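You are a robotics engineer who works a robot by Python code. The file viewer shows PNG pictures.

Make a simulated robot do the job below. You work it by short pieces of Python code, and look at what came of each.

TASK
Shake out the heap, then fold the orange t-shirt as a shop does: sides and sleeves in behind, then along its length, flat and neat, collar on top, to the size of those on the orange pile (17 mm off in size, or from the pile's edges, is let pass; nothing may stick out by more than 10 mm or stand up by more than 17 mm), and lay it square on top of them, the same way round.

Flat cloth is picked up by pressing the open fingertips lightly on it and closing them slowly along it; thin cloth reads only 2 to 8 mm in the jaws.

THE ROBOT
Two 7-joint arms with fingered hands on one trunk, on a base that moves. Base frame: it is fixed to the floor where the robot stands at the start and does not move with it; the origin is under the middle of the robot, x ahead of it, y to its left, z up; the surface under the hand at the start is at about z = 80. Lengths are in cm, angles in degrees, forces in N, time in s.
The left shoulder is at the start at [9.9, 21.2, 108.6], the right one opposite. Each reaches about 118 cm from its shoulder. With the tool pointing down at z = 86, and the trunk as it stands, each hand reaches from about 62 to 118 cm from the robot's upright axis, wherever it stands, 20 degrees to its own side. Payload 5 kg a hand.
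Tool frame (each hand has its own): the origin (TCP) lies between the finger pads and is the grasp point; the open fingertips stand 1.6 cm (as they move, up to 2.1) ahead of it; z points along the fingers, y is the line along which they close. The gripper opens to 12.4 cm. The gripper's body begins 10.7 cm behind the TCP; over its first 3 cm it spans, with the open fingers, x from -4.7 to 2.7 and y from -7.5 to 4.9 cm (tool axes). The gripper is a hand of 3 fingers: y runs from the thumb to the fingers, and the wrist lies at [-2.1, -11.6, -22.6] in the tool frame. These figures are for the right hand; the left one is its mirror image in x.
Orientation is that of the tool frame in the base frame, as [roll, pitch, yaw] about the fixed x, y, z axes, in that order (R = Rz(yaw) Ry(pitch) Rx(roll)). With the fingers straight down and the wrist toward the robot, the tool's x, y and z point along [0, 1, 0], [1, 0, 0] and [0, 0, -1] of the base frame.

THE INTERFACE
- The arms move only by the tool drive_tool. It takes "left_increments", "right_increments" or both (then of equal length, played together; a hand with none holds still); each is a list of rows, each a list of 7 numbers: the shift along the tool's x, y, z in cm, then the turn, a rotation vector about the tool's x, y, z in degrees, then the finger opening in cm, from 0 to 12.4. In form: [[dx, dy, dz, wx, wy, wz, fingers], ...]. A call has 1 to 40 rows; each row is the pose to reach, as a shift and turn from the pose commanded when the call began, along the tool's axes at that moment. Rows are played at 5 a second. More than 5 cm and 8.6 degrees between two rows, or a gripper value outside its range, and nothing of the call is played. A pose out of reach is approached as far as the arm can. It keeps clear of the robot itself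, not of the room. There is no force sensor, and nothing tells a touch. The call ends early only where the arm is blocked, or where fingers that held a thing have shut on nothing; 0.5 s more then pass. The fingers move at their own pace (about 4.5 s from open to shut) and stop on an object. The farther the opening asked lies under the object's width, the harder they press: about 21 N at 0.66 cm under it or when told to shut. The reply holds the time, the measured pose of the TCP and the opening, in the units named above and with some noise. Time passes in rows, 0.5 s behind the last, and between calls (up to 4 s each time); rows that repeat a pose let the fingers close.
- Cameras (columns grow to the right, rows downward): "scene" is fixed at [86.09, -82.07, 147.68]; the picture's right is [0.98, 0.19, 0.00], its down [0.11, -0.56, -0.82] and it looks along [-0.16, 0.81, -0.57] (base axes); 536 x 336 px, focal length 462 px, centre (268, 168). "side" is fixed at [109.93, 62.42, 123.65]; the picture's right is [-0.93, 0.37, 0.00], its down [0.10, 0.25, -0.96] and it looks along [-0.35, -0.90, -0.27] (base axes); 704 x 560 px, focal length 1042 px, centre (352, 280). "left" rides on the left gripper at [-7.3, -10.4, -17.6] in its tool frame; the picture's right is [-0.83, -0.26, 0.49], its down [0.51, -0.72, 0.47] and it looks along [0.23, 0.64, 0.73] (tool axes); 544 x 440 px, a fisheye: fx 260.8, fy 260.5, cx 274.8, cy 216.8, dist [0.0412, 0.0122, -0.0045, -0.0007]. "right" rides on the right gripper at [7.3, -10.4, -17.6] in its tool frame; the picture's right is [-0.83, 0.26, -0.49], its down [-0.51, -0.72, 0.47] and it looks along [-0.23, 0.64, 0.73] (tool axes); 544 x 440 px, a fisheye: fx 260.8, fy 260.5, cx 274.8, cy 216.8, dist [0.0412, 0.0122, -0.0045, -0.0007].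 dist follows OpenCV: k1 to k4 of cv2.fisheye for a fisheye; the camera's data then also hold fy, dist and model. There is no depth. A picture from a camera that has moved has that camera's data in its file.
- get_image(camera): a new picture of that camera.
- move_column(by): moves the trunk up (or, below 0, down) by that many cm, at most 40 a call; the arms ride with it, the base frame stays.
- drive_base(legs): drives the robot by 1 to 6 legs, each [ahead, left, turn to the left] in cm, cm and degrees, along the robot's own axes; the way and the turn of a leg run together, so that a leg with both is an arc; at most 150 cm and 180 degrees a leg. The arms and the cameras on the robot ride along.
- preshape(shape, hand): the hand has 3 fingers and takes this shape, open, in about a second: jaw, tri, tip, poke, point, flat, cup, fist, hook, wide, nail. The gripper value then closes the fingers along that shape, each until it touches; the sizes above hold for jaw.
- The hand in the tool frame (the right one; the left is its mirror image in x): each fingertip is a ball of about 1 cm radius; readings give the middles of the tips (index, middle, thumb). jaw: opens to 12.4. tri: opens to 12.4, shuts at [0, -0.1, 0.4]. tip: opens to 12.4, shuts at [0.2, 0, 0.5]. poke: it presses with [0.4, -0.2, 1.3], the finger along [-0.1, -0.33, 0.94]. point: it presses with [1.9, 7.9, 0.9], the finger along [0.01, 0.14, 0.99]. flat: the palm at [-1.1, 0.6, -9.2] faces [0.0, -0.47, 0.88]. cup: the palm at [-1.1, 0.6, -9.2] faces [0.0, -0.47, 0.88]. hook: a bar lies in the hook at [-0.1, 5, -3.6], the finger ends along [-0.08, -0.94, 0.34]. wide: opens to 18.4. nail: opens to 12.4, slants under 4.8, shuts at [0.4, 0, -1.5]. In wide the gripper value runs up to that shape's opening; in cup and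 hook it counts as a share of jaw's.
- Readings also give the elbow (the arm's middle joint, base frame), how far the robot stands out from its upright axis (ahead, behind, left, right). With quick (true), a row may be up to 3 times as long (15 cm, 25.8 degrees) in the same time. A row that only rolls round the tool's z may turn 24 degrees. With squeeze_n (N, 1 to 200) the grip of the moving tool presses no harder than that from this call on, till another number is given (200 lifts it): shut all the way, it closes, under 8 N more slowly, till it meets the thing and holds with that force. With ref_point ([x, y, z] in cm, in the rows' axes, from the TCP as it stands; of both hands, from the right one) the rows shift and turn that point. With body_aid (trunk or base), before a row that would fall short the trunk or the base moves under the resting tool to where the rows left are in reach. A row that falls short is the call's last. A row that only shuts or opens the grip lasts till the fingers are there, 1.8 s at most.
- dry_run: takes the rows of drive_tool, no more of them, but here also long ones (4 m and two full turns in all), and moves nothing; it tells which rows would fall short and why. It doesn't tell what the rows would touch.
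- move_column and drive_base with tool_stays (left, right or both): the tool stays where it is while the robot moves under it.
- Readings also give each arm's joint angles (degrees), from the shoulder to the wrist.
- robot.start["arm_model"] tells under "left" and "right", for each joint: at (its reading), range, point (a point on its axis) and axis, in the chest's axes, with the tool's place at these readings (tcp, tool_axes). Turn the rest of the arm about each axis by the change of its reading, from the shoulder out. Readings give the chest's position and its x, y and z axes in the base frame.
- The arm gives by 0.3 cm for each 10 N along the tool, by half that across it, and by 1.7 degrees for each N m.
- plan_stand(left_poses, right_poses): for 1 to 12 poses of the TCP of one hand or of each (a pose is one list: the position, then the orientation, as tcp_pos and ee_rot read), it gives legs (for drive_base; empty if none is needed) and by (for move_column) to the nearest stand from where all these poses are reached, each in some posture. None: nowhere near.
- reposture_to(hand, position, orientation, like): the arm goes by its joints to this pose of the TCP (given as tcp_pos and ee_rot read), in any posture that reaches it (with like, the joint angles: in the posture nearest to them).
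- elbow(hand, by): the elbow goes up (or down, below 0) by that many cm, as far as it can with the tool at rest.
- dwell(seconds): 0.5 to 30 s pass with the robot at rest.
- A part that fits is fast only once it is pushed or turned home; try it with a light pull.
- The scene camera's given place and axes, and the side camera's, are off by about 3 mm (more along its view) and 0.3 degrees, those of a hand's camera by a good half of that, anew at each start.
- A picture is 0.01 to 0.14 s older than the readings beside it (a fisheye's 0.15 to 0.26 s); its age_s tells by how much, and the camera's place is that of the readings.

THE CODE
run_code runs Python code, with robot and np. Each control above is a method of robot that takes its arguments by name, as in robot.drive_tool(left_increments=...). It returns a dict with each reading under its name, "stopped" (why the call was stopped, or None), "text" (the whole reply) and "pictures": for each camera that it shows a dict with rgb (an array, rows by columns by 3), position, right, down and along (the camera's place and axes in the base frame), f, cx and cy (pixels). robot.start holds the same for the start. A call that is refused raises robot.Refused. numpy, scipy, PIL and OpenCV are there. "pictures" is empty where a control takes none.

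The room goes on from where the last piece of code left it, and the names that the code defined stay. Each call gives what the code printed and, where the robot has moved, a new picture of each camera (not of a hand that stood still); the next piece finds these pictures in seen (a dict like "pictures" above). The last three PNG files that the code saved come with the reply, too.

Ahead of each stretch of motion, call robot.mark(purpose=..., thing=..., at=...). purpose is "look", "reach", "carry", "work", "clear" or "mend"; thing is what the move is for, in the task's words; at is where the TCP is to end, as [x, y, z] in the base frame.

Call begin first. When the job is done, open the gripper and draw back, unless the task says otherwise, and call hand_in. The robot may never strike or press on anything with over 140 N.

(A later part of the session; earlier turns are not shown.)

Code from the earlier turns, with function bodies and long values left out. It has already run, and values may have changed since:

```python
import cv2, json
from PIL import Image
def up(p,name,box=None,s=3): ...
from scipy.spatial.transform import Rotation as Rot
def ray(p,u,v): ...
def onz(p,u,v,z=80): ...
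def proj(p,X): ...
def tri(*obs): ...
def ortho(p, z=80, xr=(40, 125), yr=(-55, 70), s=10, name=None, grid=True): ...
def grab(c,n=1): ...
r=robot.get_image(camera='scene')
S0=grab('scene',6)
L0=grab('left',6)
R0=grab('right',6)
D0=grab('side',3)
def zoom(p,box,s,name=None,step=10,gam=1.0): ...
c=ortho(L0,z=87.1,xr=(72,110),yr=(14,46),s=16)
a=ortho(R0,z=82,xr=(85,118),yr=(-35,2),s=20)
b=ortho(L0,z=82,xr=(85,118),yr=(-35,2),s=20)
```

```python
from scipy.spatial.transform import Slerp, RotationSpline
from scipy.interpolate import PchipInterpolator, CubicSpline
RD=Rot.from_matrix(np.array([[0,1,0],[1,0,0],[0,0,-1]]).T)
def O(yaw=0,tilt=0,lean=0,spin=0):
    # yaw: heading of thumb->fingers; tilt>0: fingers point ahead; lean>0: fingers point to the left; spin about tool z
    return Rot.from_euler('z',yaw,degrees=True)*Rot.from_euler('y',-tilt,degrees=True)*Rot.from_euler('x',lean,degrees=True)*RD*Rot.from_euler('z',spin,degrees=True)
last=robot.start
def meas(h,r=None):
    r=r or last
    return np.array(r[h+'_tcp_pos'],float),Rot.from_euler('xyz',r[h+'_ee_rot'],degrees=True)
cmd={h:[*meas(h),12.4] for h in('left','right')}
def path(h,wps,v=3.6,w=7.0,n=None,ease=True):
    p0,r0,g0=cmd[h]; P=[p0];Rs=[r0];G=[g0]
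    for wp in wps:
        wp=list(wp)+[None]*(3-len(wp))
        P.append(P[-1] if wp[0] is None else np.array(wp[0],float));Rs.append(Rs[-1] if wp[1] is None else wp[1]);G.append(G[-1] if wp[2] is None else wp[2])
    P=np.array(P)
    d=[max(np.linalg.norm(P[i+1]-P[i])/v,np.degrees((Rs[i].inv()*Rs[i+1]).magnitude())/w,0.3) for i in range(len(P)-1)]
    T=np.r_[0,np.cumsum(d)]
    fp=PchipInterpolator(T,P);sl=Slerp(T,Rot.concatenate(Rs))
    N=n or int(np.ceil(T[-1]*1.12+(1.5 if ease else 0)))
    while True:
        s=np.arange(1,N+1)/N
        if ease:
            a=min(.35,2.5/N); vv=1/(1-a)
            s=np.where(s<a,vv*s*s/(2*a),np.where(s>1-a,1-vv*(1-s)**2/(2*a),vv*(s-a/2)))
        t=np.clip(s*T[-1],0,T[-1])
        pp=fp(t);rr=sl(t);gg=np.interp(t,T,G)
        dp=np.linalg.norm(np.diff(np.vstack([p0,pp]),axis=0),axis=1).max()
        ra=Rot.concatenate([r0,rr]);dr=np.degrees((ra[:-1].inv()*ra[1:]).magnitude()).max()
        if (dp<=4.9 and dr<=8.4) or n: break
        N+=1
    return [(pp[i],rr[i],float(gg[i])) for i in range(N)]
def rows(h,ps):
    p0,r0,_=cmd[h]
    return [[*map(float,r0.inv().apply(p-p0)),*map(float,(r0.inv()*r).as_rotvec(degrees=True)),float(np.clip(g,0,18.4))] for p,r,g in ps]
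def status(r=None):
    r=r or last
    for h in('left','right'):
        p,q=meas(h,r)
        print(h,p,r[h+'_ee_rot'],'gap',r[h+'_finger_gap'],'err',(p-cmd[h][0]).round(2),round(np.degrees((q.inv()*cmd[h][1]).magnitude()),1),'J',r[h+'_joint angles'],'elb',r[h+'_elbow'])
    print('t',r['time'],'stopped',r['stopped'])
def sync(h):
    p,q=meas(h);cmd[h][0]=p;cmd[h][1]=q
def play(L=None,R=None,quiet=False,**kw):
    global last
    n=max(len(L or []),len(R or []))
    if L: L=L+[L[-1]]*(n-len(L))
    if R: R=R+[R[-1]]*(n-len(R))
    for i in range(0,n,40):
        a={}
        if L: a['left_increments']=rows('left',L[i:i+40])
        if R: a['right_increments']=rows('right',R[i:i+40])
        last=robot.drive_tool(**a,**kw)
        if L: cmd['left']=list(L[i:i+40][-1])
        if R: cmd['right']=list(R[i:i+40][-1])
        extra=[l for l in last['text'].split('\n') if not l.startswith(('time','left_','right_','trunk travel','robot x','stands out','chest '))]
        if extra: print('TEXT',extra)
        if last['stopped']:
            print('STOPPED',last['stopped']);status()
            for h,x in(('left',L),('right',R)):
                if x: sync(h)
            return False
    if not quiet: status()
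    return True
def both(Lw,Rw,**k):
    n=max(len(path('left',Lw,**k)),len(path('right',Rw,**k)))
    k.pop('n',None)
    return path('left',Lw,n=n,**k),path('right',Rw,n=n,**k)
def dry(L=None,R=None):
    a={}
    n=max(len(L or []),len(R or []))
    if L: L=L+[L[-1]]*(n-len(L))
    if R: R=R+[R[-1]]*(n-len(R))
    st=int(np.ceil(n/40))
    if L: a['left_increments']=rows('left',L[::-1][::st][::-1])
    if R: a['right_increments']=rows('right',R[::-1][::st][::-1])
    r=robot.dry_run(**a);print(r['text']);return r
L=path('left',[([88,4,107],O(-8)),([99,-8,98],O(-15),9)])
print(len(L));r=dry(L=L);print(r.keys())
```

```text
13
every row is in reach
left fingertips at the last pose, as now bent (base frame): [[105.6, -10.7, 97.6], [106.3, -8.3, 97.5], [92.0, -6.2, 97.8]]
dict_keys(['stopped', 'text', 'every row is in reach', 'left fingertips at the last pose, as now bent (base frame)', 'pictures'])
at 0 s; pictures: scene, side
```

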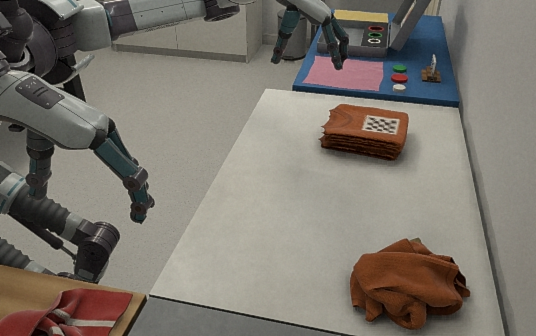

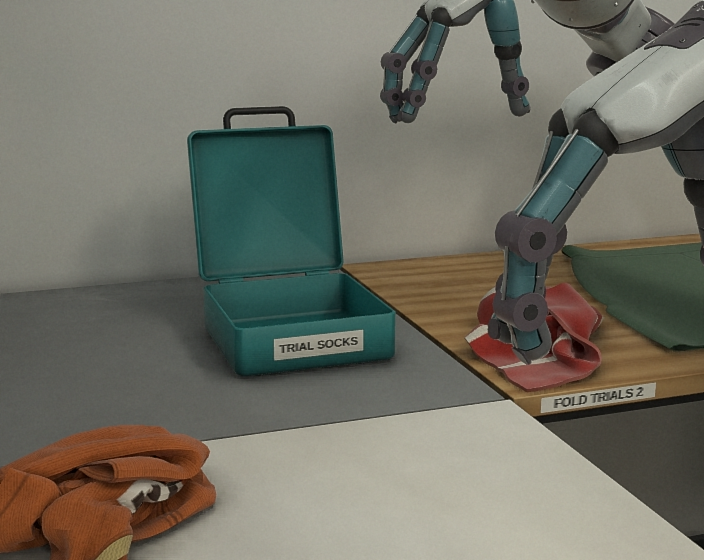

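```python
robot.mark(purpose='reach',thing='sleeve of the orange t-shirt in the heap',at=[101,-13,81.5])
L=path('left',[([88,4,106],O(-6)),([99,-8,97],O(-12),10)])
play(L=L)
L1=grab('left',4);S1=grab('scene',2);D1=grab('side',2)
zoom(L1,(270,170,500,370),5,'a.png',gam=.7)
```

```text
TEXT ["left joints allow a turn about the tool's z of: [70.0, -80.0]"]
left [98.95 -8.08 96.92] [-179.9, -0.1, 77.8] gap 10.18 err [-0.05 -0.08 -0.08] 0.2 J [124.2, 10.4, -70.5, 61.5, 56.8, -76.0, 36.7] elb [57.6, 26.4, 108.19]
right [ 55.22 -41.67 111.38] [179.8, -0.4, 89.7] gap 12.37 err [0. 0. 0.] 0.0 J [41.7, 94.5, 29.3, 126.6, 91.7, -85.7, 39.3] elb [12.49, -68.69, 114.4]
t 3.5 stopped None
at 4 s; pictures: scene, left, side, a.png
```

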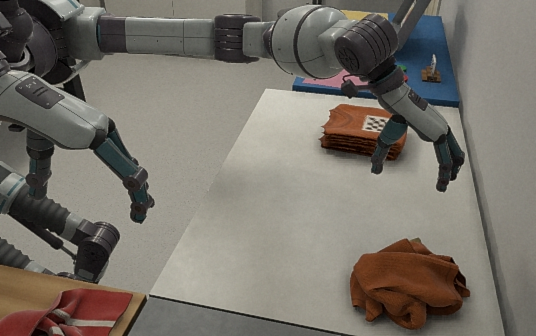

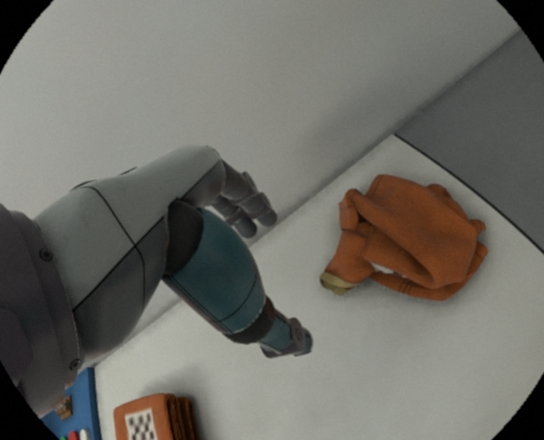

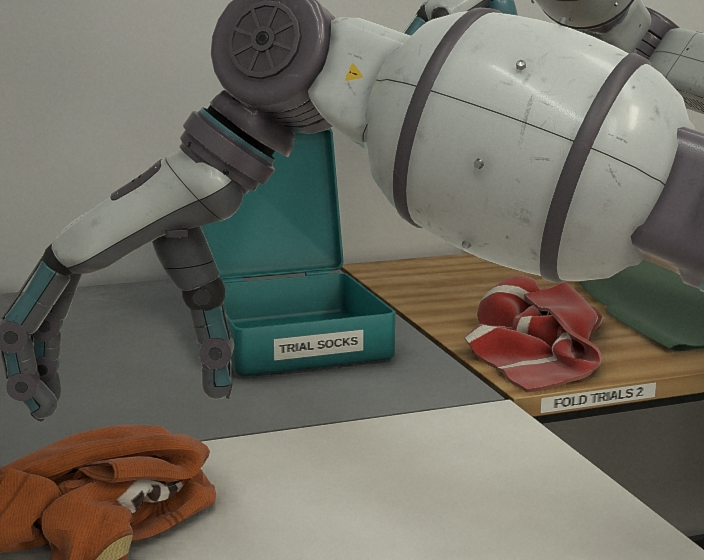

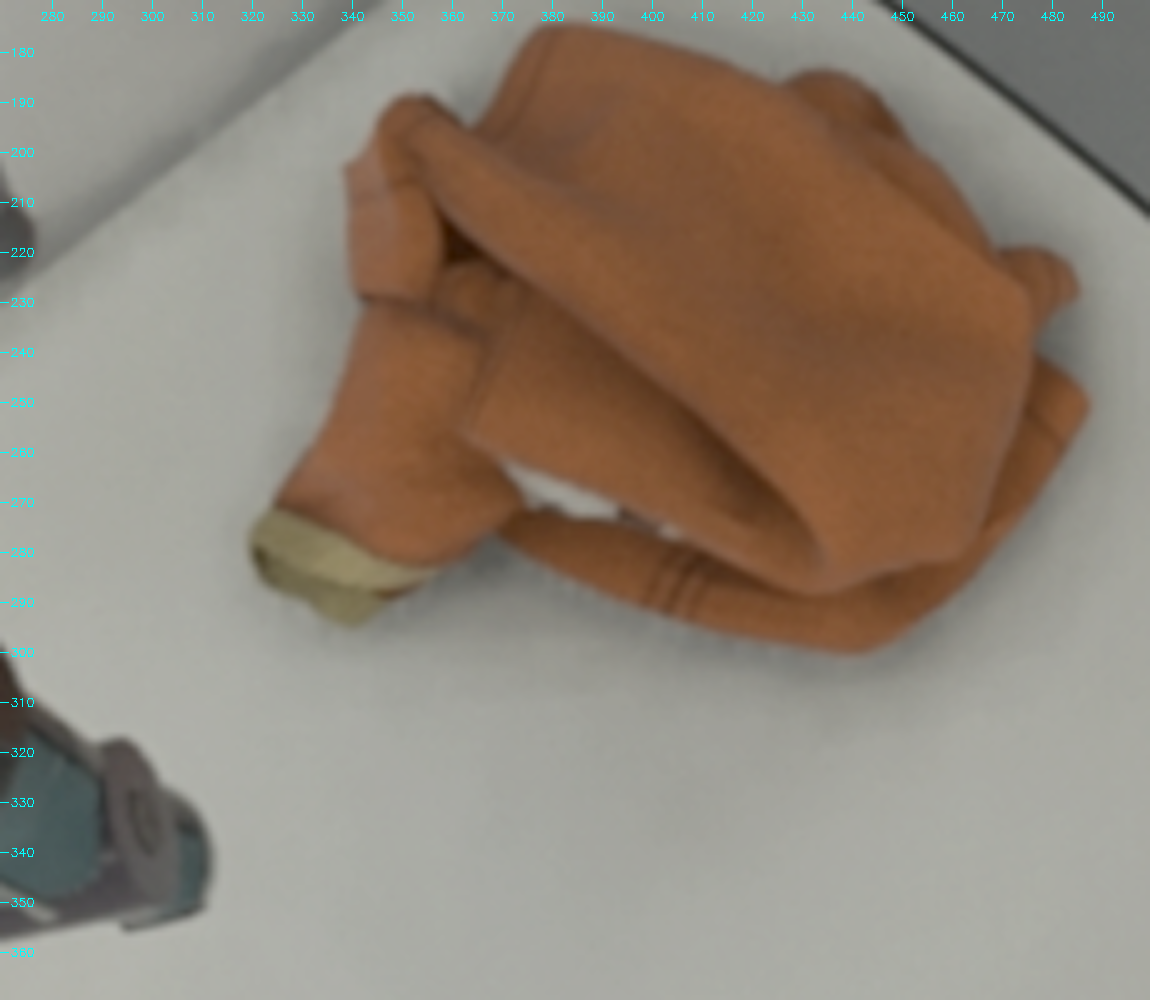

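```python
D1=grab('side',8);L1=grab('left',10)
zoom(D1,(30,490,150,560),12,'a.png',gam=.8)
im=L1['rgb'][240:305,305:385].astype(float)
im=cv2.resize(im,None,fx=14,fy=14,interpolation=cv2.INTER_LANCZOS4)
im=np.clip(im*1.0+1.5*(im-cv2.GaussianBlur(im,(0,0),16)),0,255)
Image.fromarray((255*(im/255)**.7).astype(np.uint8)).save('b.png')
a=zoom(L0,(395,120,440,160),16,gam=.7);b=zoom(R0,(158,90,203,130),16,gam=.7)
Image.fromarray(np.hstack([a,b])).save('c.png')
print(tri((D1,132,535),(L1,356,284)))
print(tri((D1,114,470),(L1,362,257)))
```

```text
(array([ 98.93456372, -12.39886096,  82.3281329 ]), [0.01, 0.01])
(array([ 99.50623194, -14.99957967,  86.79414597]), [0.16, 0.16])
at 4 s; pictures: a.png, b.png, c.png
```

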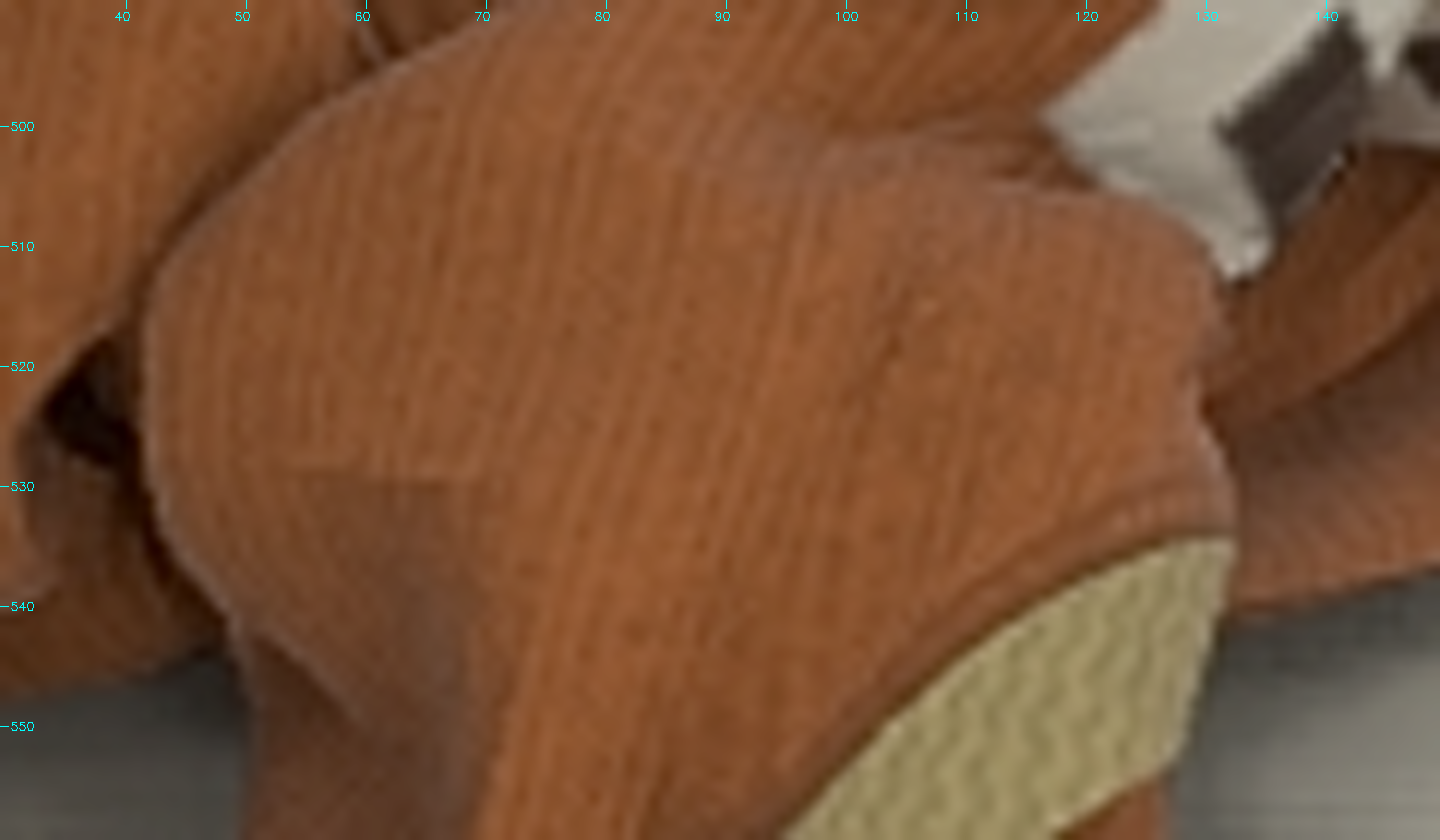

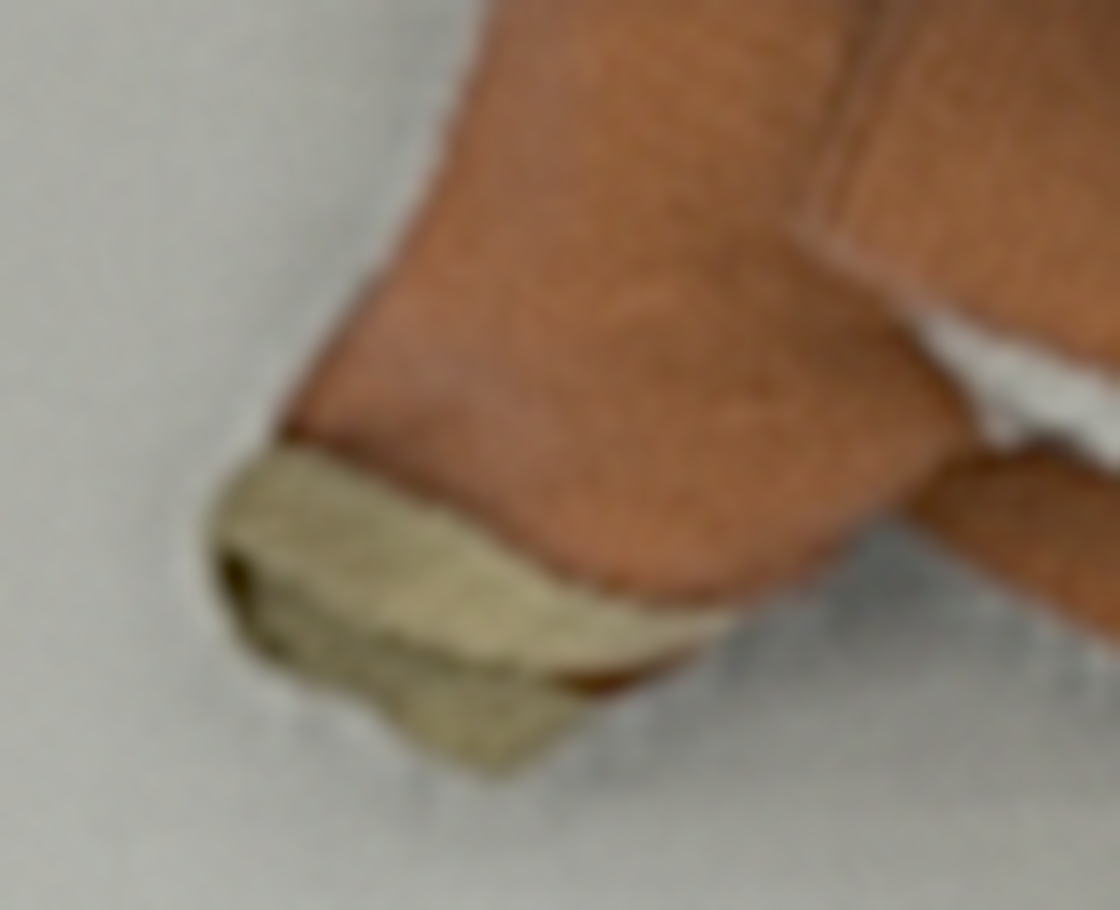

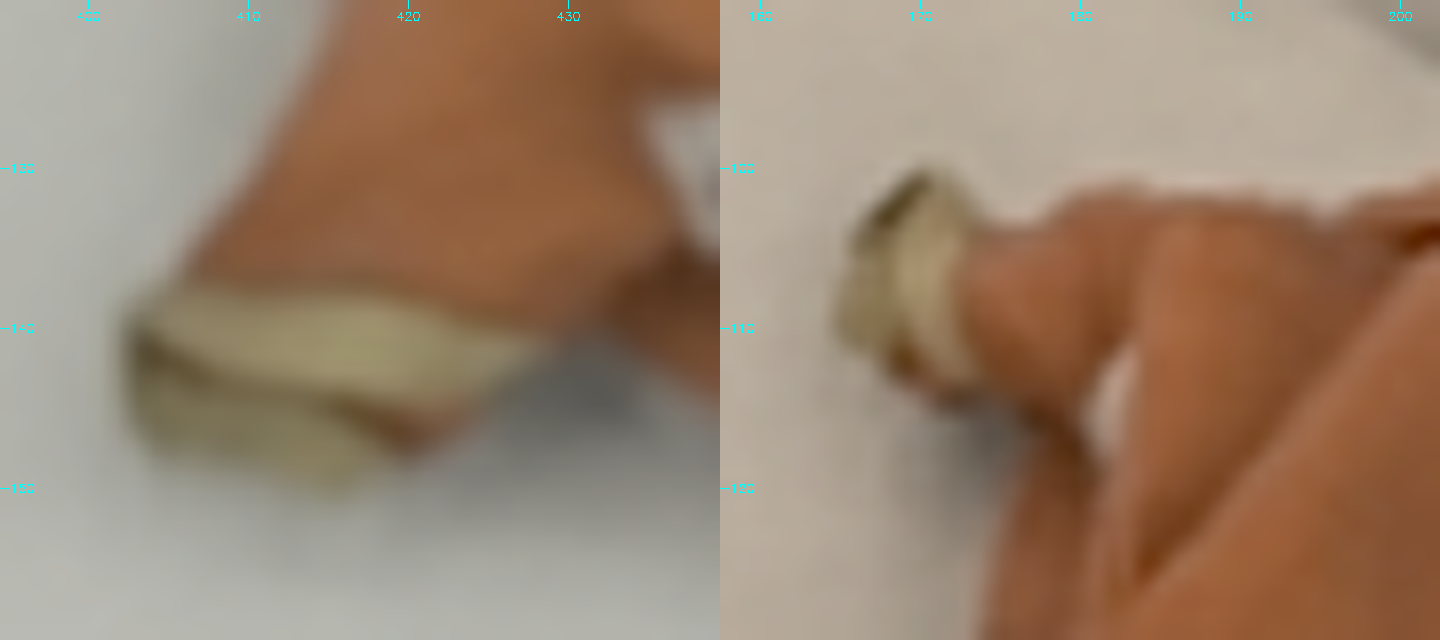

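```python
print(last['left_fingertips'])
L=path('left',[([101.2,-11.2,87],O(0),9),([101.2,-11.6,82.3],O(0),9)],v=3)
p,q,g=L[-1]
L+= [(p,q,x) for x in (8,7,6,5,4,3,2,1,0,0,0,0)]
play(L=L)
print(last['left_fingertips'])
```

```text
[[-0.82, 5.91, 0.49], [1.47, 6.0, 0.51], [0.1, -6.04, 0.43]]
TEXT ["left joints allow a turn about the tool's z of: [70.0, -50.0]"]
left [101.16 -11.59  82.26] [-179.8, -0.1, 90.0] gap 0.95 err [-0.04  0.01 -0.04] 0.2 J [116.8, 3.6, -75.3, 53.2, 46.1, -71.0, 51.0] elb [57.42, 20.71, 101.61]
right [ 55.21 -41.67 111.38] [179.8, -0.4, 89.7] gap 12.37 err [-0.01  0.    0.  ] 0.0 J [41.7, 94.5, 29.3, 126.6, 91.7, -85.7, 39.3] elb [12.49, -68.7, 114.29]
t 10.5 stopped None
[[-0.94, 1.24, 0.51], [1.46, 1.2, 0.28], [-0.09, -0.89, 0.01]]
at 11 s; pictures: scene, left, side
```

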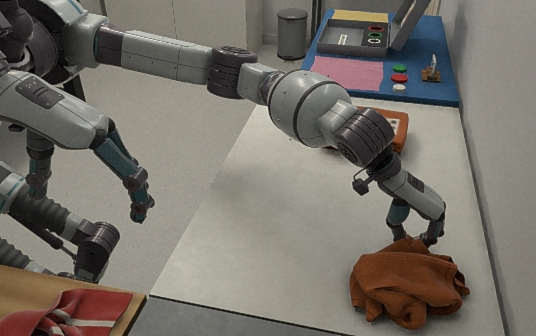

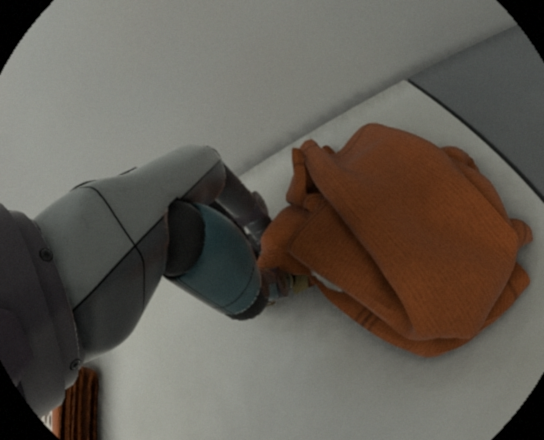

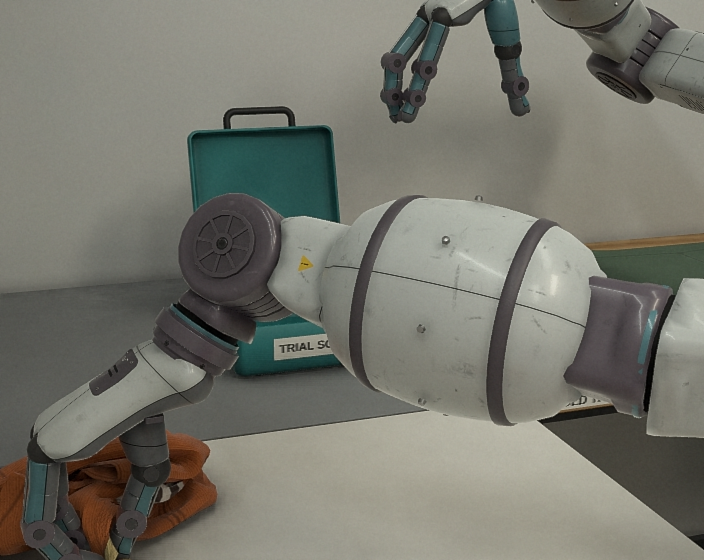

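```python
L=path('left',[([100,-12,95],O(-3,5),0),([94,-8,120],O(-15,25)),([86,-2,141],O(-25,45))],v=3.6)
r=dry(L=L)
if 'every row is in reach' in r:
    robot.mark(purpose='work',thing='lift the orange t-shirt out of its heap',at=[86,-2,141])
    play(L=L)
    print(last['left_fingertips'])
```

```text
every row is in reach
left fingertips at the last pose, as now bent (base frame): [[86.7, -3.4, 141.5], [87.6, -1.1, 141.6], [85.5, -1.9, 140.3]]
TEXT ["left joints allow a turn about the tool's z of: [180.0, -150.0]"]
left [ 85.95  -1.99 141.  ] [134.9, 0.0, 65.1] gap 0.67 err [-0.05  0.01  0.  ] 0.1 J [139.7, 28.7, -56.5, 92.1, 52.0, -64.4, 40.2] elb [51.74, 41.5, 120.49]
right [ 55.22 -41.67 111.38] [179.8, -0.4, 89.7] gap 12.37 err [0. 0. 0.] 0.0 J [41.8, 94.6, 29.4, 126.5, 91.9, -85.7, 39.3] elb [12.49, -68.7, 114.29]
t 15.3 stopped None
[[-0.76, 1.26, 0.47], [1.6, 0.9, 0.27], [-0.19, -0.85, 0.15]]
at 15 s; pictures: scene, left, side
```

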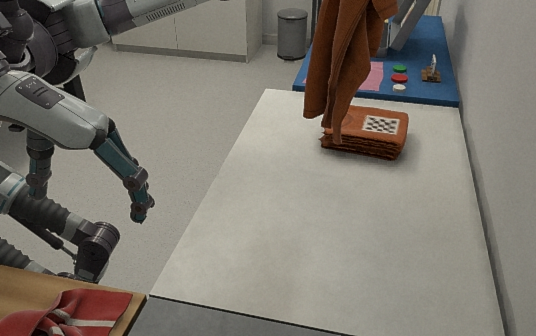

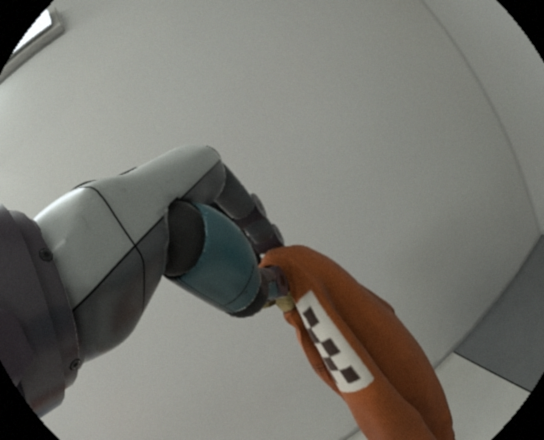

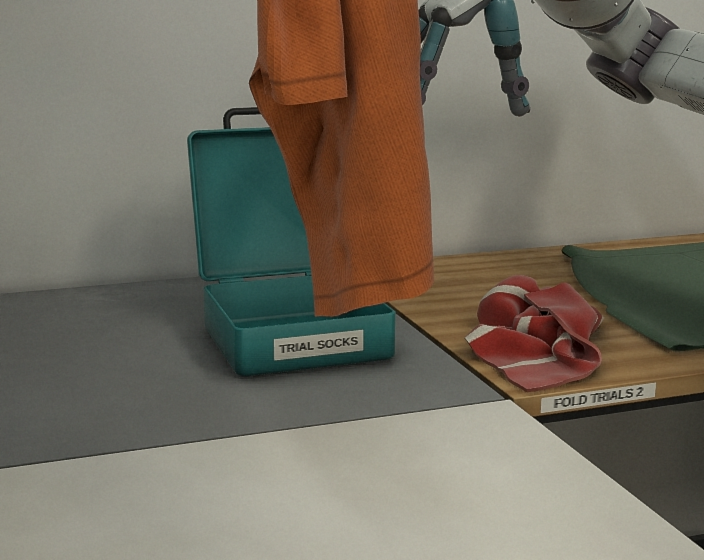

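```python
S2=grab('scene',4);D2=grab('side',4);R2=grab('right',6);L2=grab('left',4)
a=zoom(S2,(280,0,420,160),6,gam=.65);b=zoom(D2,(220,0,460,320),3,gam=.8)
Image.fromarray(np.hstack([a,b])).save('a.png')
zoom(R2,(0,0,544,440),2,'b.png',step=50,gam=.7)
zoom(L2,(230,220,480,440),5,'c.png',gam=.7)
```

```text
at 16 s; pictures: a.png, b.png, c.png
```

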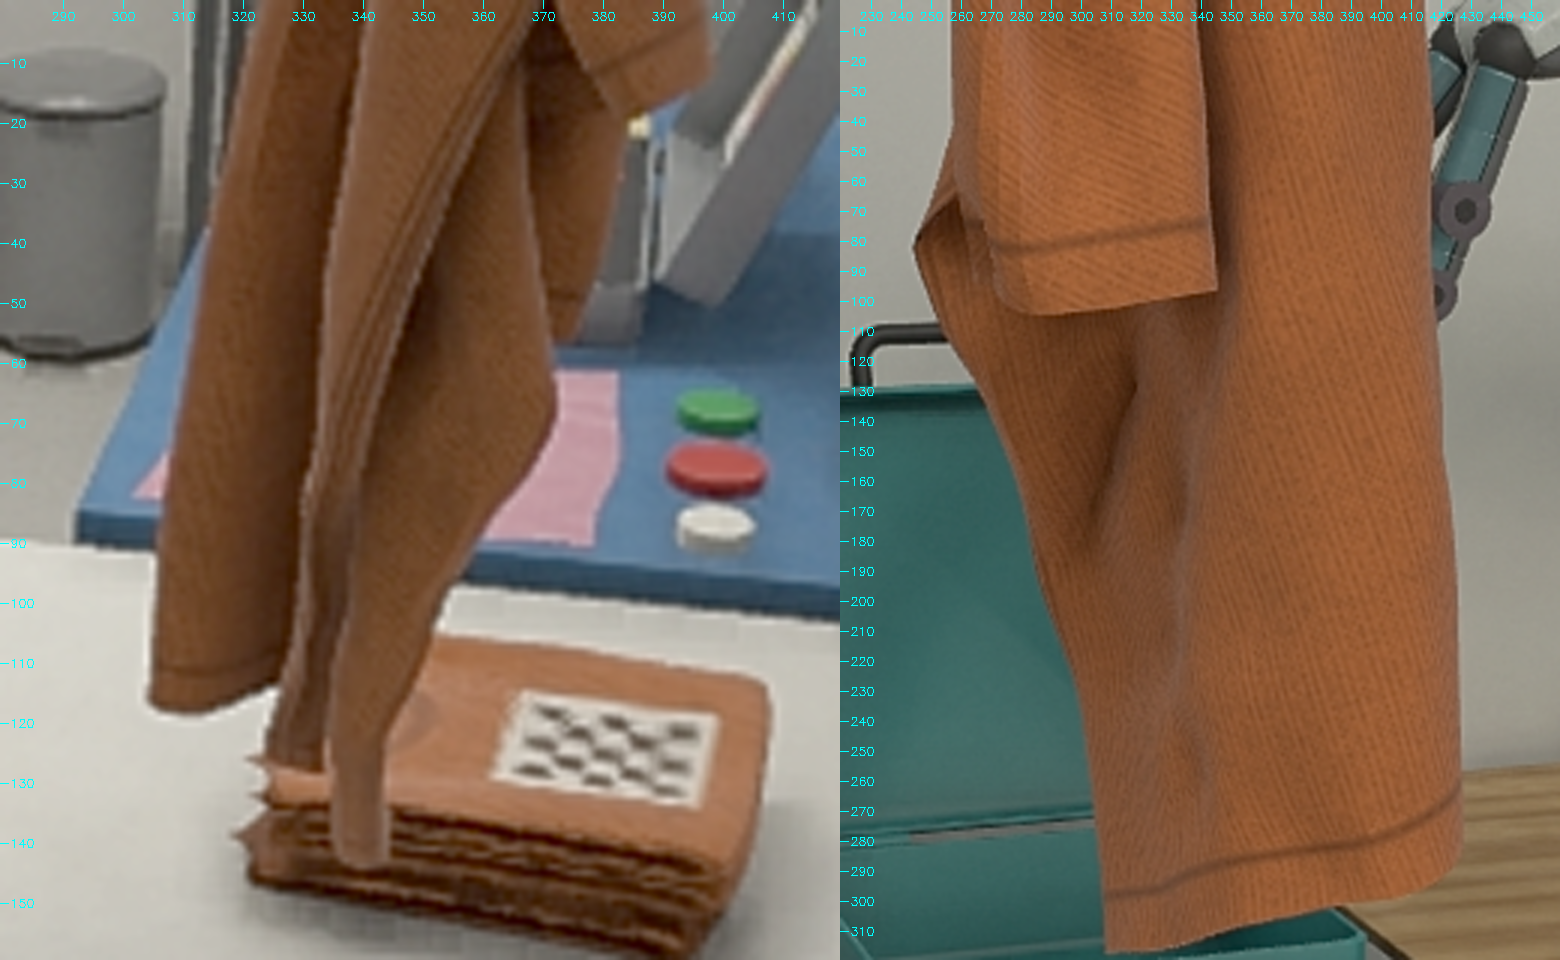

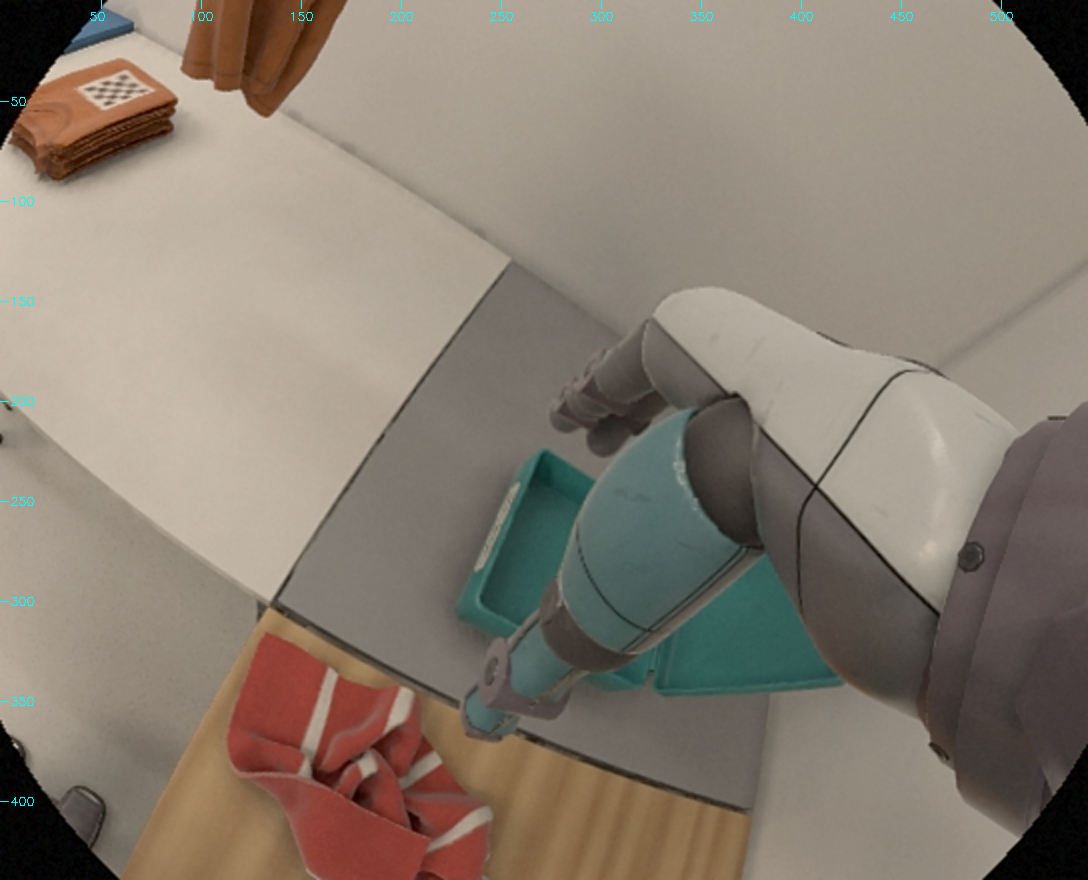

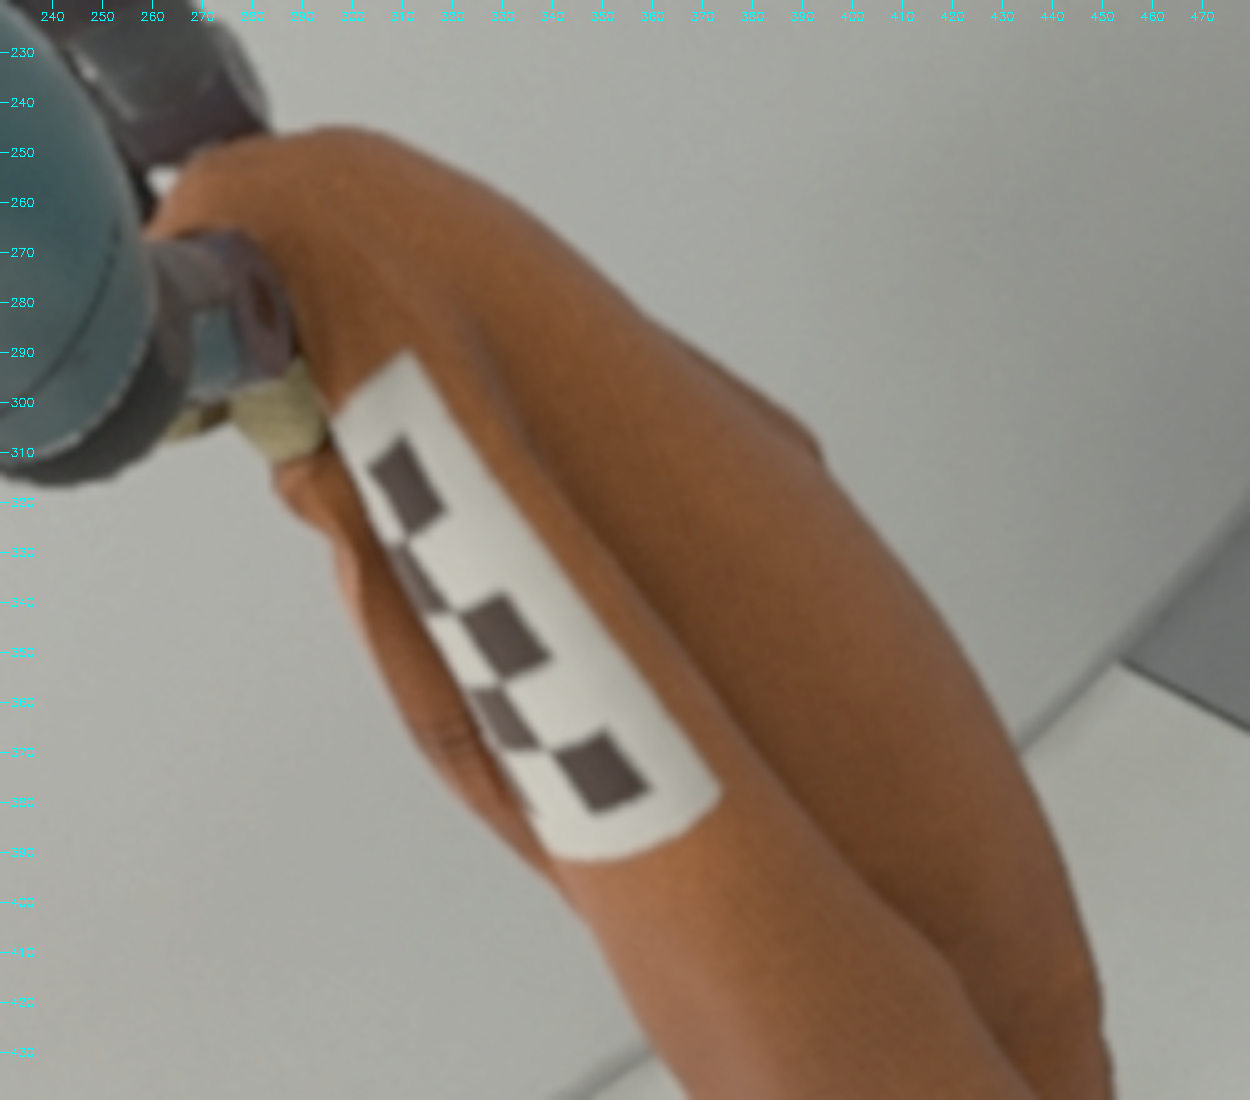

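```python
np.set_printoptions(precision=1,suppress=True)
sp={'sl1':(398,13),'sl2':(383,19),'sl3':(374,56),'knee':(372,66),'low':(340,143),'mid':(328,127),'left':(308,118)}
dp={'c1':(345,97),'c2':(274,103),'k':(244,82),'low':(310,317),'r':(426,290),'m':(390,301)}
for a,u in sp.items():
    for b,v in dp.items():
        X,e=tri((S2,*u),(D2,*v))
        if e[0]<.8: print(a,b,X,e,'in right',proj(R2,X))
for u in [(132,57),(113,44),(93,38)]:
    for a,v in sp.items():
        X,e=tri((R2,*u),(S2,*v))
        if e[0]<.8: print(u,a,X,e,'in side',proj(D2,X))
for u in [(311,290),(374,377),(345,391),(297,303),(290,310)]:
    o,d=ray(L2,*u); print(u,[ (o+d*t) for t in (20,24,28)])
zoom(R2,(80,0,190,70),12,'a.png',gam=.7)
```

```text
sl1 c1 [ 94.1  20.9 119.1] [0.36, 0.36] in right [ 89.4 -66.6]
sl1 r [ 95.9  34.2 114.9] [0.46, 0.46] in right [ 57.5 -57.6]
sl2 c1 [ 91.4  15.3 118.9] [0.28, 0.28] in right [ 96.6 -61.1]
sl3 c2 [ 90.   -0.6 117. ] [0.3, 0.3] in right [146.7 -33. ]
sl3 r [ 90.1  20.  109.8] [0.68, 0.68] in right [ 69.8 -24.3]
sl3 m [ 90.7  19.2 109.6] [0.18, 0.18] in right [ 74.3 -23.1]
knee c2 [ 89.4  -3.6 116.5] [0.09, 0.09] in right [156.4 -25.4]
knee k [ 89.7  -7.7 117.8] [0.48, 0.48] in right [177.7 -24.8]
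knee m [ 90.1  16.6 108.5] [0.31, 0.31] in right [ 78.6 -15.5]
low k [ 85.  -28.4 115.5] [0.68, 0.68] in right [266.2  45.8]
low low [ 85.8  -5.4 101. ] [0.52, 0.52] in right [132.5  55.8]
mid c2 [ 83.4 -22.8 114.4] [0.14, 0.14] in right [228.   35.6]
mid k [ 84.2 -26.7 116.2] [0.58, 0.58] in right [257.2  37.4]
mid m [ 82.3  -1.4 102.5] [0.47, 0.47] in right [105.8  46.8]
left r [ 78.8  -1.2 103.5] [0.35, 0.35] in right [92.  47.6]
(132, 57) low [ 85.3  -5.7 101.3] [0.16, 0.16] in side [322.1 309.9]
(113, 44) mid [ 82.8  -2.7 103.3] [0.23, 0.23] in side [370.4 290.2]
(113, 44) left [ 79.   -5.8 106.1] [0.11, 0.11] in side [402.1 237.1]
(93, 38) left [ 78.7  -1.5 104.8] [0.74, 0.74] in side [429.7 268.4]
(311, 290) [array([ 83.2,  -3.4, 138.8]), array([ 86.9,  -4. , 137.3]), array([ 90.5,  -4.6, 135.9])]
(374, 377) [array([ 78.9,  -3. , 132.2]), array([ 81.7,  -3.6, 129.4]), array([ 84.6,  -4.1, 126.6])]
(345, 391) [array([ 79.4,  -0.9, 132.4]), array([ 82.3,  -1. , 129.7]), array([ 85.2,  -1.1, 126.9])]
(297, 303) [array([ 83.3,  -2. , 138.6]), array([ 87. ,  -2.3, 137.1]), array([ 90.7,  -2.6, 135.6])]
(290, 310) [array([ 83.3,  -1.2, 138.4]), array([ 87. ,  -1.4, 136.9]), array([ 90.7,  -1.6, 135.4])]
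at 16 s; pictures: a.png
```

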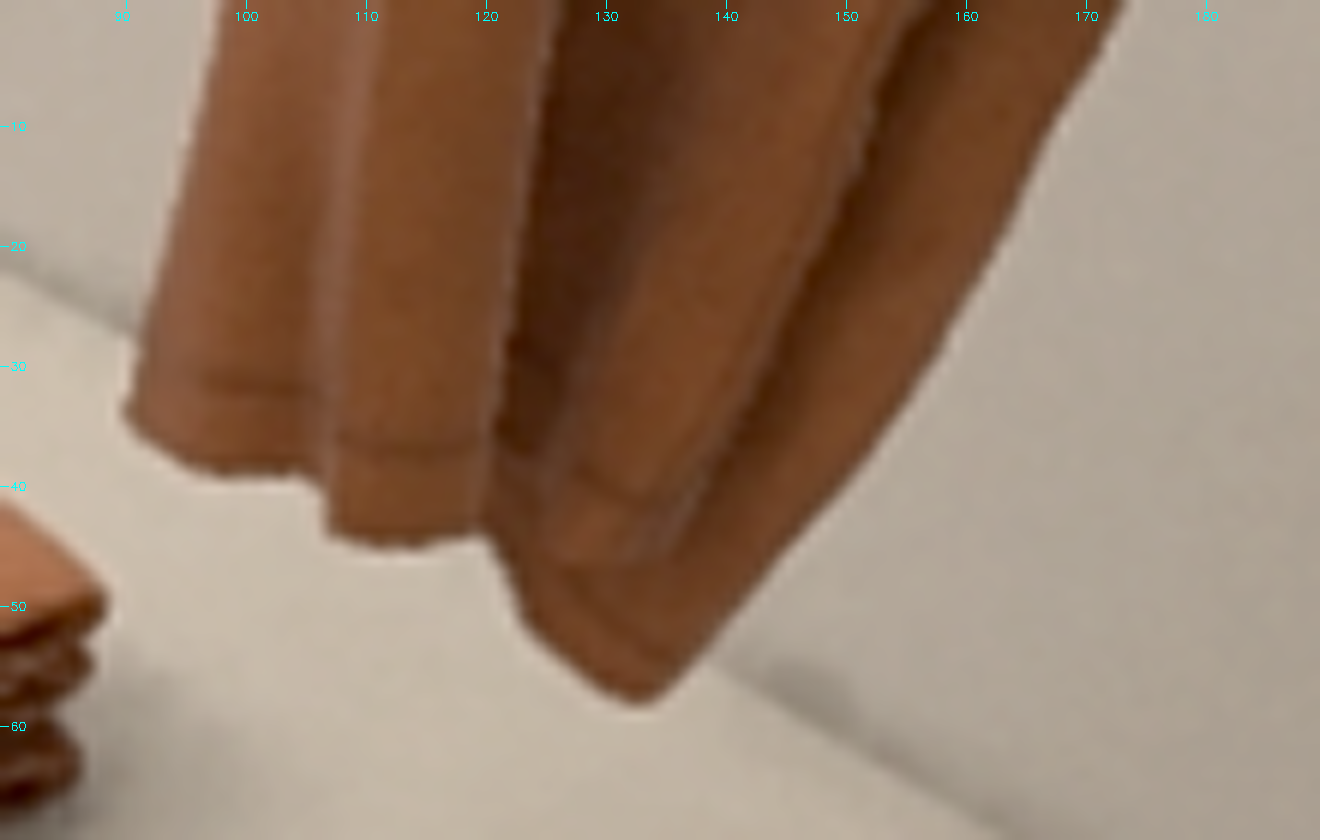

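```python
print(tri((R2,130,46),(S2,328,127)))
AM=robot.start['arm_model']
def fk(h,q,r=None):
    r=r or last
    m=AM[h];Rm=np.eye(3);t=np.zeros(3);pts=[]
    for i in range(7):
        a=np.array(m['axis'][i]);a/=np.linalg.norm(a);p=np.array(m['point'][i])
        pts.append(Rm@p+t)
        Ri=Rot.from_rotvec(a*np.radians(q[i]-m['at'][i])).as_matrix()
        t=Rm@(p-Ri@p)+t;Rm=Rm@Ri
    C=np.array(r['chest axes']).T;c=np.array(r['chest position'])
    return C@(Rm@np.array(m['tcp'])+t)+c,Rot.from_matrix(C@Rm@np.array(m['tool_axes']).T),np.array([C@p+c for p in pts])
print(fk('left',last['left_joint angles'])[0],last['left_tcp_pos'])
def ikstep(h,q,p,R,it=30):
    q=np.array(q,float);rg=np.array(AM[h]['range'])
    for _ in range(it):
        P,Q,_p=fk(h,q);e=np.r_[p-P,(R*Q.inv()).as_rotvec()*30]
        if np.linalg.norm(e)<.02:break
        J=np.zeros((6,7))
        for i in range(7):
            d=q.copy();d[i]+=.1;P2,Q2,_p=fk(h,d);J[:,i]=np.r_[P2-P,(Q2*Q.inv()).as_rotvec()*30]/.1
        dq=J.T@np.linalg.solve(J@J.T+1e-3*np.eye(6),e);dq*=min(1,10/np.abs(dq).max())
        q=np.clip(q+dq,rg[:,0],rg[:,1])
    return q,np.linalg.norm(e)
def follow(h,ps,every=4,q=None):
    q=q if q is not None else last[h+'_joint angles']
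    for i,(p,R,g) in enumerate(ps):
        q,e=ikstep(h,q,p,R)
        if i%every==0 or i==len(ps)-1:
            pts=fk(h,q)[2];print(i,p,q.round(),round(e,1),'elb',pts[3],'wr',pts[5])
    return q
def ZY(z,y):
    z=np.array(z,float);z/=np.linalg.norm(z);y=np.array(y,float);y-=z*(y@z);y/=np.linalg.norm(y)
    return Rot.from_matrix(np.c_[np.cross(y,z),y,z])
def hd(a,el=0):
    a=np.radians(a);el=np.radians(el);return np.array([np.cos(a)*np.cos(el),np.sin(a)*np.cos(el),np.sin(el)])
for H in(50,20):
    Rg=ZY(hd(H,15),hd(H+90))
    Rr=path('right',[([68,-30,112],ZY(hd(H-10,-35),hd(H+50,45))),(np.array([84,-4,104])-12*hd(H,15),Rg),([84,-4,104],Rg)])
    print(H,len(Rr));follow('right',Rr);dry(R=Rr)
```

```text
(array([ 82.8,  -6.5, 104.9]), [0.21, 0.21])
[ 86.  -2. 141.] [85.95, -1.99, 141.0]
50 32
0 [ 55.4 -41.6 111.4] [ 42.  94.  29. 127.  92. -85.  38.] 0.0 elb [ 12.6 -68.8 113.9] wr [ 43.5 -44.  133.7]
4 [ 58.7 -39.7 111.7] [ 43.  85.  30. 128.  89. -73.  21.] 0.0 elb [ 13.3 -69.  106.5] wr [ 42.9 -46.4 130.5]
8 [ 62.3 -36.6 111.9] [ 44.  78.  26. 126.  96. -57.  -5.] 0.0 elb [ 14.3 -68.3 100.6] wr [ 45.2 -49.2 125.9]
12 [ 65.7 -32.9 112. ] [ 55.  72.  12. 120. 114. -48. -41.] 0.0 elb [ 17.7 -66.9  96.1] wr [ 50.6 -51.1 121.3]
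16 [ 68.9 -28.6 111.6] [ 65.  57.   4. 114. 121. -56. -71.] 0.0 elb [ 25.7 -61.2  87.3] wr [ 57.  -50.5 116.8]
20 [ 71.5 -23.3 107.1] [  62.   41.    5.  113.  120.  -61. -102.] 0.0 elb [ 28.8 -52.9  77.8] wr [ 60.7 -46.4 107.9]
24 [ 74.4 -16.8 101.9] [  62.   28.    2.  107.  121.  -71. -135.] 0.0 elb [ 31.8 -43.6  72.1] wr [ 66.7 -40.9  99.3]
28 [ 79.9  -8.6 101.9] [  70.   20.   -4.   97.  117.  -75. -152.] 0.0 elb [ 38.2 -36.9  73. ] wr [ 74.4 -33.1  98.2]
31 [ 84.  -4. 104.] [  76.   16.   -8.   91.  114.  -73. -152.] 0.0 elb [ 42.2 -33.9  75.3] wr [ 78.5 -28.5 100.2]
every row is in reach
right fingertips at the last pose, as now bent (base frame): [[78.9, 1.0, 103.2], [78.5, 0.7, 105.7], [89.6, -8.5, 104.0]]
20 29
0 [ 55.5 -41.6 111.4] [ 42.  94.  29. 127.  91. -85.  39.] 0.0 elb [ 12.5 -68.7 114.1] wr [ 43.5 -43.8 133.7]
4 [ 60.4 -38.8 111.8] [ 40.  90.  29. 130.  81. -69.  28.] 0.0 elb [ 13.  -69.  110.3] wr [ 43.1 -43.1 129.9]
8 [ 65.  -34.6 112. ] [ 38.  86.  25. 133.  72. -47.  14.] 0.0 elb [ 13.3 -69.  106.3] wr [ 44.2 -42.8 124.1]
12 [ 68.2 -29.4 112. ] [ 36.  88.  16. 133.  64. -19.   2.] 0.0 elb [ 13.4 -69.  107.7] wr [ 47.1 -42.2 118. ]
16 [ 69.8 -21.9 108.3] [-15.  97.  52. 136. -33. -15.  71.] 0.0 elb [ 18.4 -68.2 112.3] wr [ 48.8 -36.  110. ]
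20 [ 71.1 -13.2 102.9] [-33. 110.  55. 133. -70. -29.  76.] 0.0 elb [ 28.4 -65.2 113.2] wr [ 51.8 -29.7 100.9]
24 [ 74.7  -6.8 101.2] [-38. 121.  56. 125. -84. -34.  70.] 0.0 elb [ 36.7 -60.6 114. ] wr [ 57.6 -25.3  97.4]
28 [ 84.  -4. 104.] [-37. 130.  59. 112. -86. -33.  80.] 0.0 elb [ 42.3 -55.8 116. ] wr [ 67.  -22.5 100.2]
every row is in reach
right fingertips at the last pose, as now bent (base frame): [[82.1, 2.9, 103.2], [81.6, 2.8, 105.7], [86.6, -10.7, 104.0]]
at 16 s; pictures: scene, side
```

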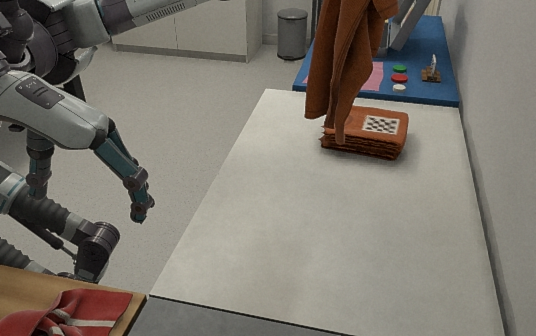

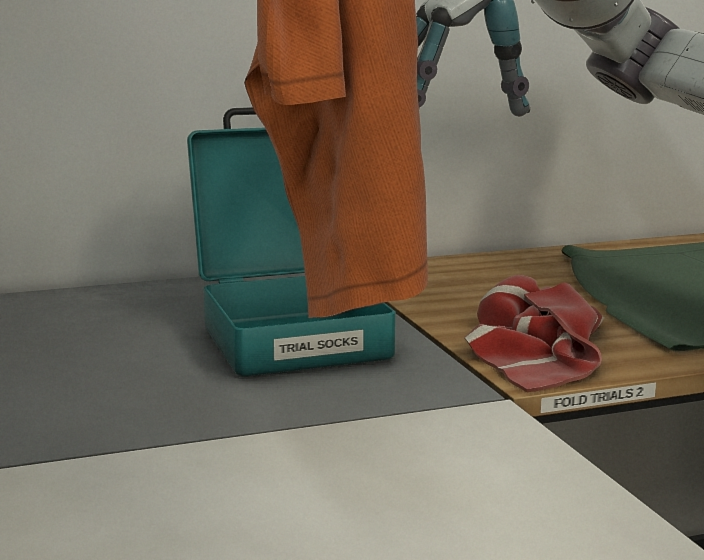

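```python
Rg=ZY(hd(80,5),hd(-10))
Lw=[([86,-2,149],O(-25,50))]
Rw=[([68,-33,113],ZY(hd(70,-45),hd(-8)),9),([83.5,-17,109.5],Rg,6)]
Rr=path('right',Rw);L=path('left',Lw,n=10)
follow('right',Rr);r=dry(L,Rr)
```

```text
0 [ 55.6 -41.5 111.5] [ 42.  95.  29. 126.  92. -85.  40.] 0.0 elb [ 12.5 -68.7 114.3] wr [ 43.8 -44.2 133.9]
4 [ 62.1 -37.5 112.7] [ 37.  95.  28. 122.  96. -66.  52.] 0.0 elb [ 13.1 -68.7 114.1] wr [ 47.6 -47.  131.4]
8 [ 69.7 -31.6 112.9] [ 26.  99.  26. 120. 100. -35.  66.] 0.0 elb [ 14.8 -68.1 117.1] wr [ 52.9 -46.8 124.5]
12 [ 77.8 -23.6 111.5] [-16. 106.  54. 114. 132.  -7.  47.] 0.0 elb [ 24.  -66.3 116.5] wr [ 61.7 -43.1 114.2]
16 [ 83.5 -17.  109.5] [-66. 115. 109. 108. 157.  -2.  19.] 8.0 elb [ 32.8 -63.2 104.7] wr [ 67.9 -36.9 111.2]
right hand would fall short: row 17 (row 17: joint 1, 5 at its end (1 is at the shoulder); short by 0.7 cm and 2.0 degrees; another posture of the arm reaches the last pose; with body_aid the robot looks for a place from which the rows are in reach)
left fingertips at the last pose, as now bent (base frame): [[86.8, -3.2, 149.7], [87.4, -1.0, 149.6], [85.6, -2.0, 148.2]]
right fingertips at the last pose, as now bent (base frame): [[90.5, -17.9, 110.4], [90.7, -17.6, 107.9], [76.4, -15.6, 109.5]]
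at 16 s; pictures: scene, side
```

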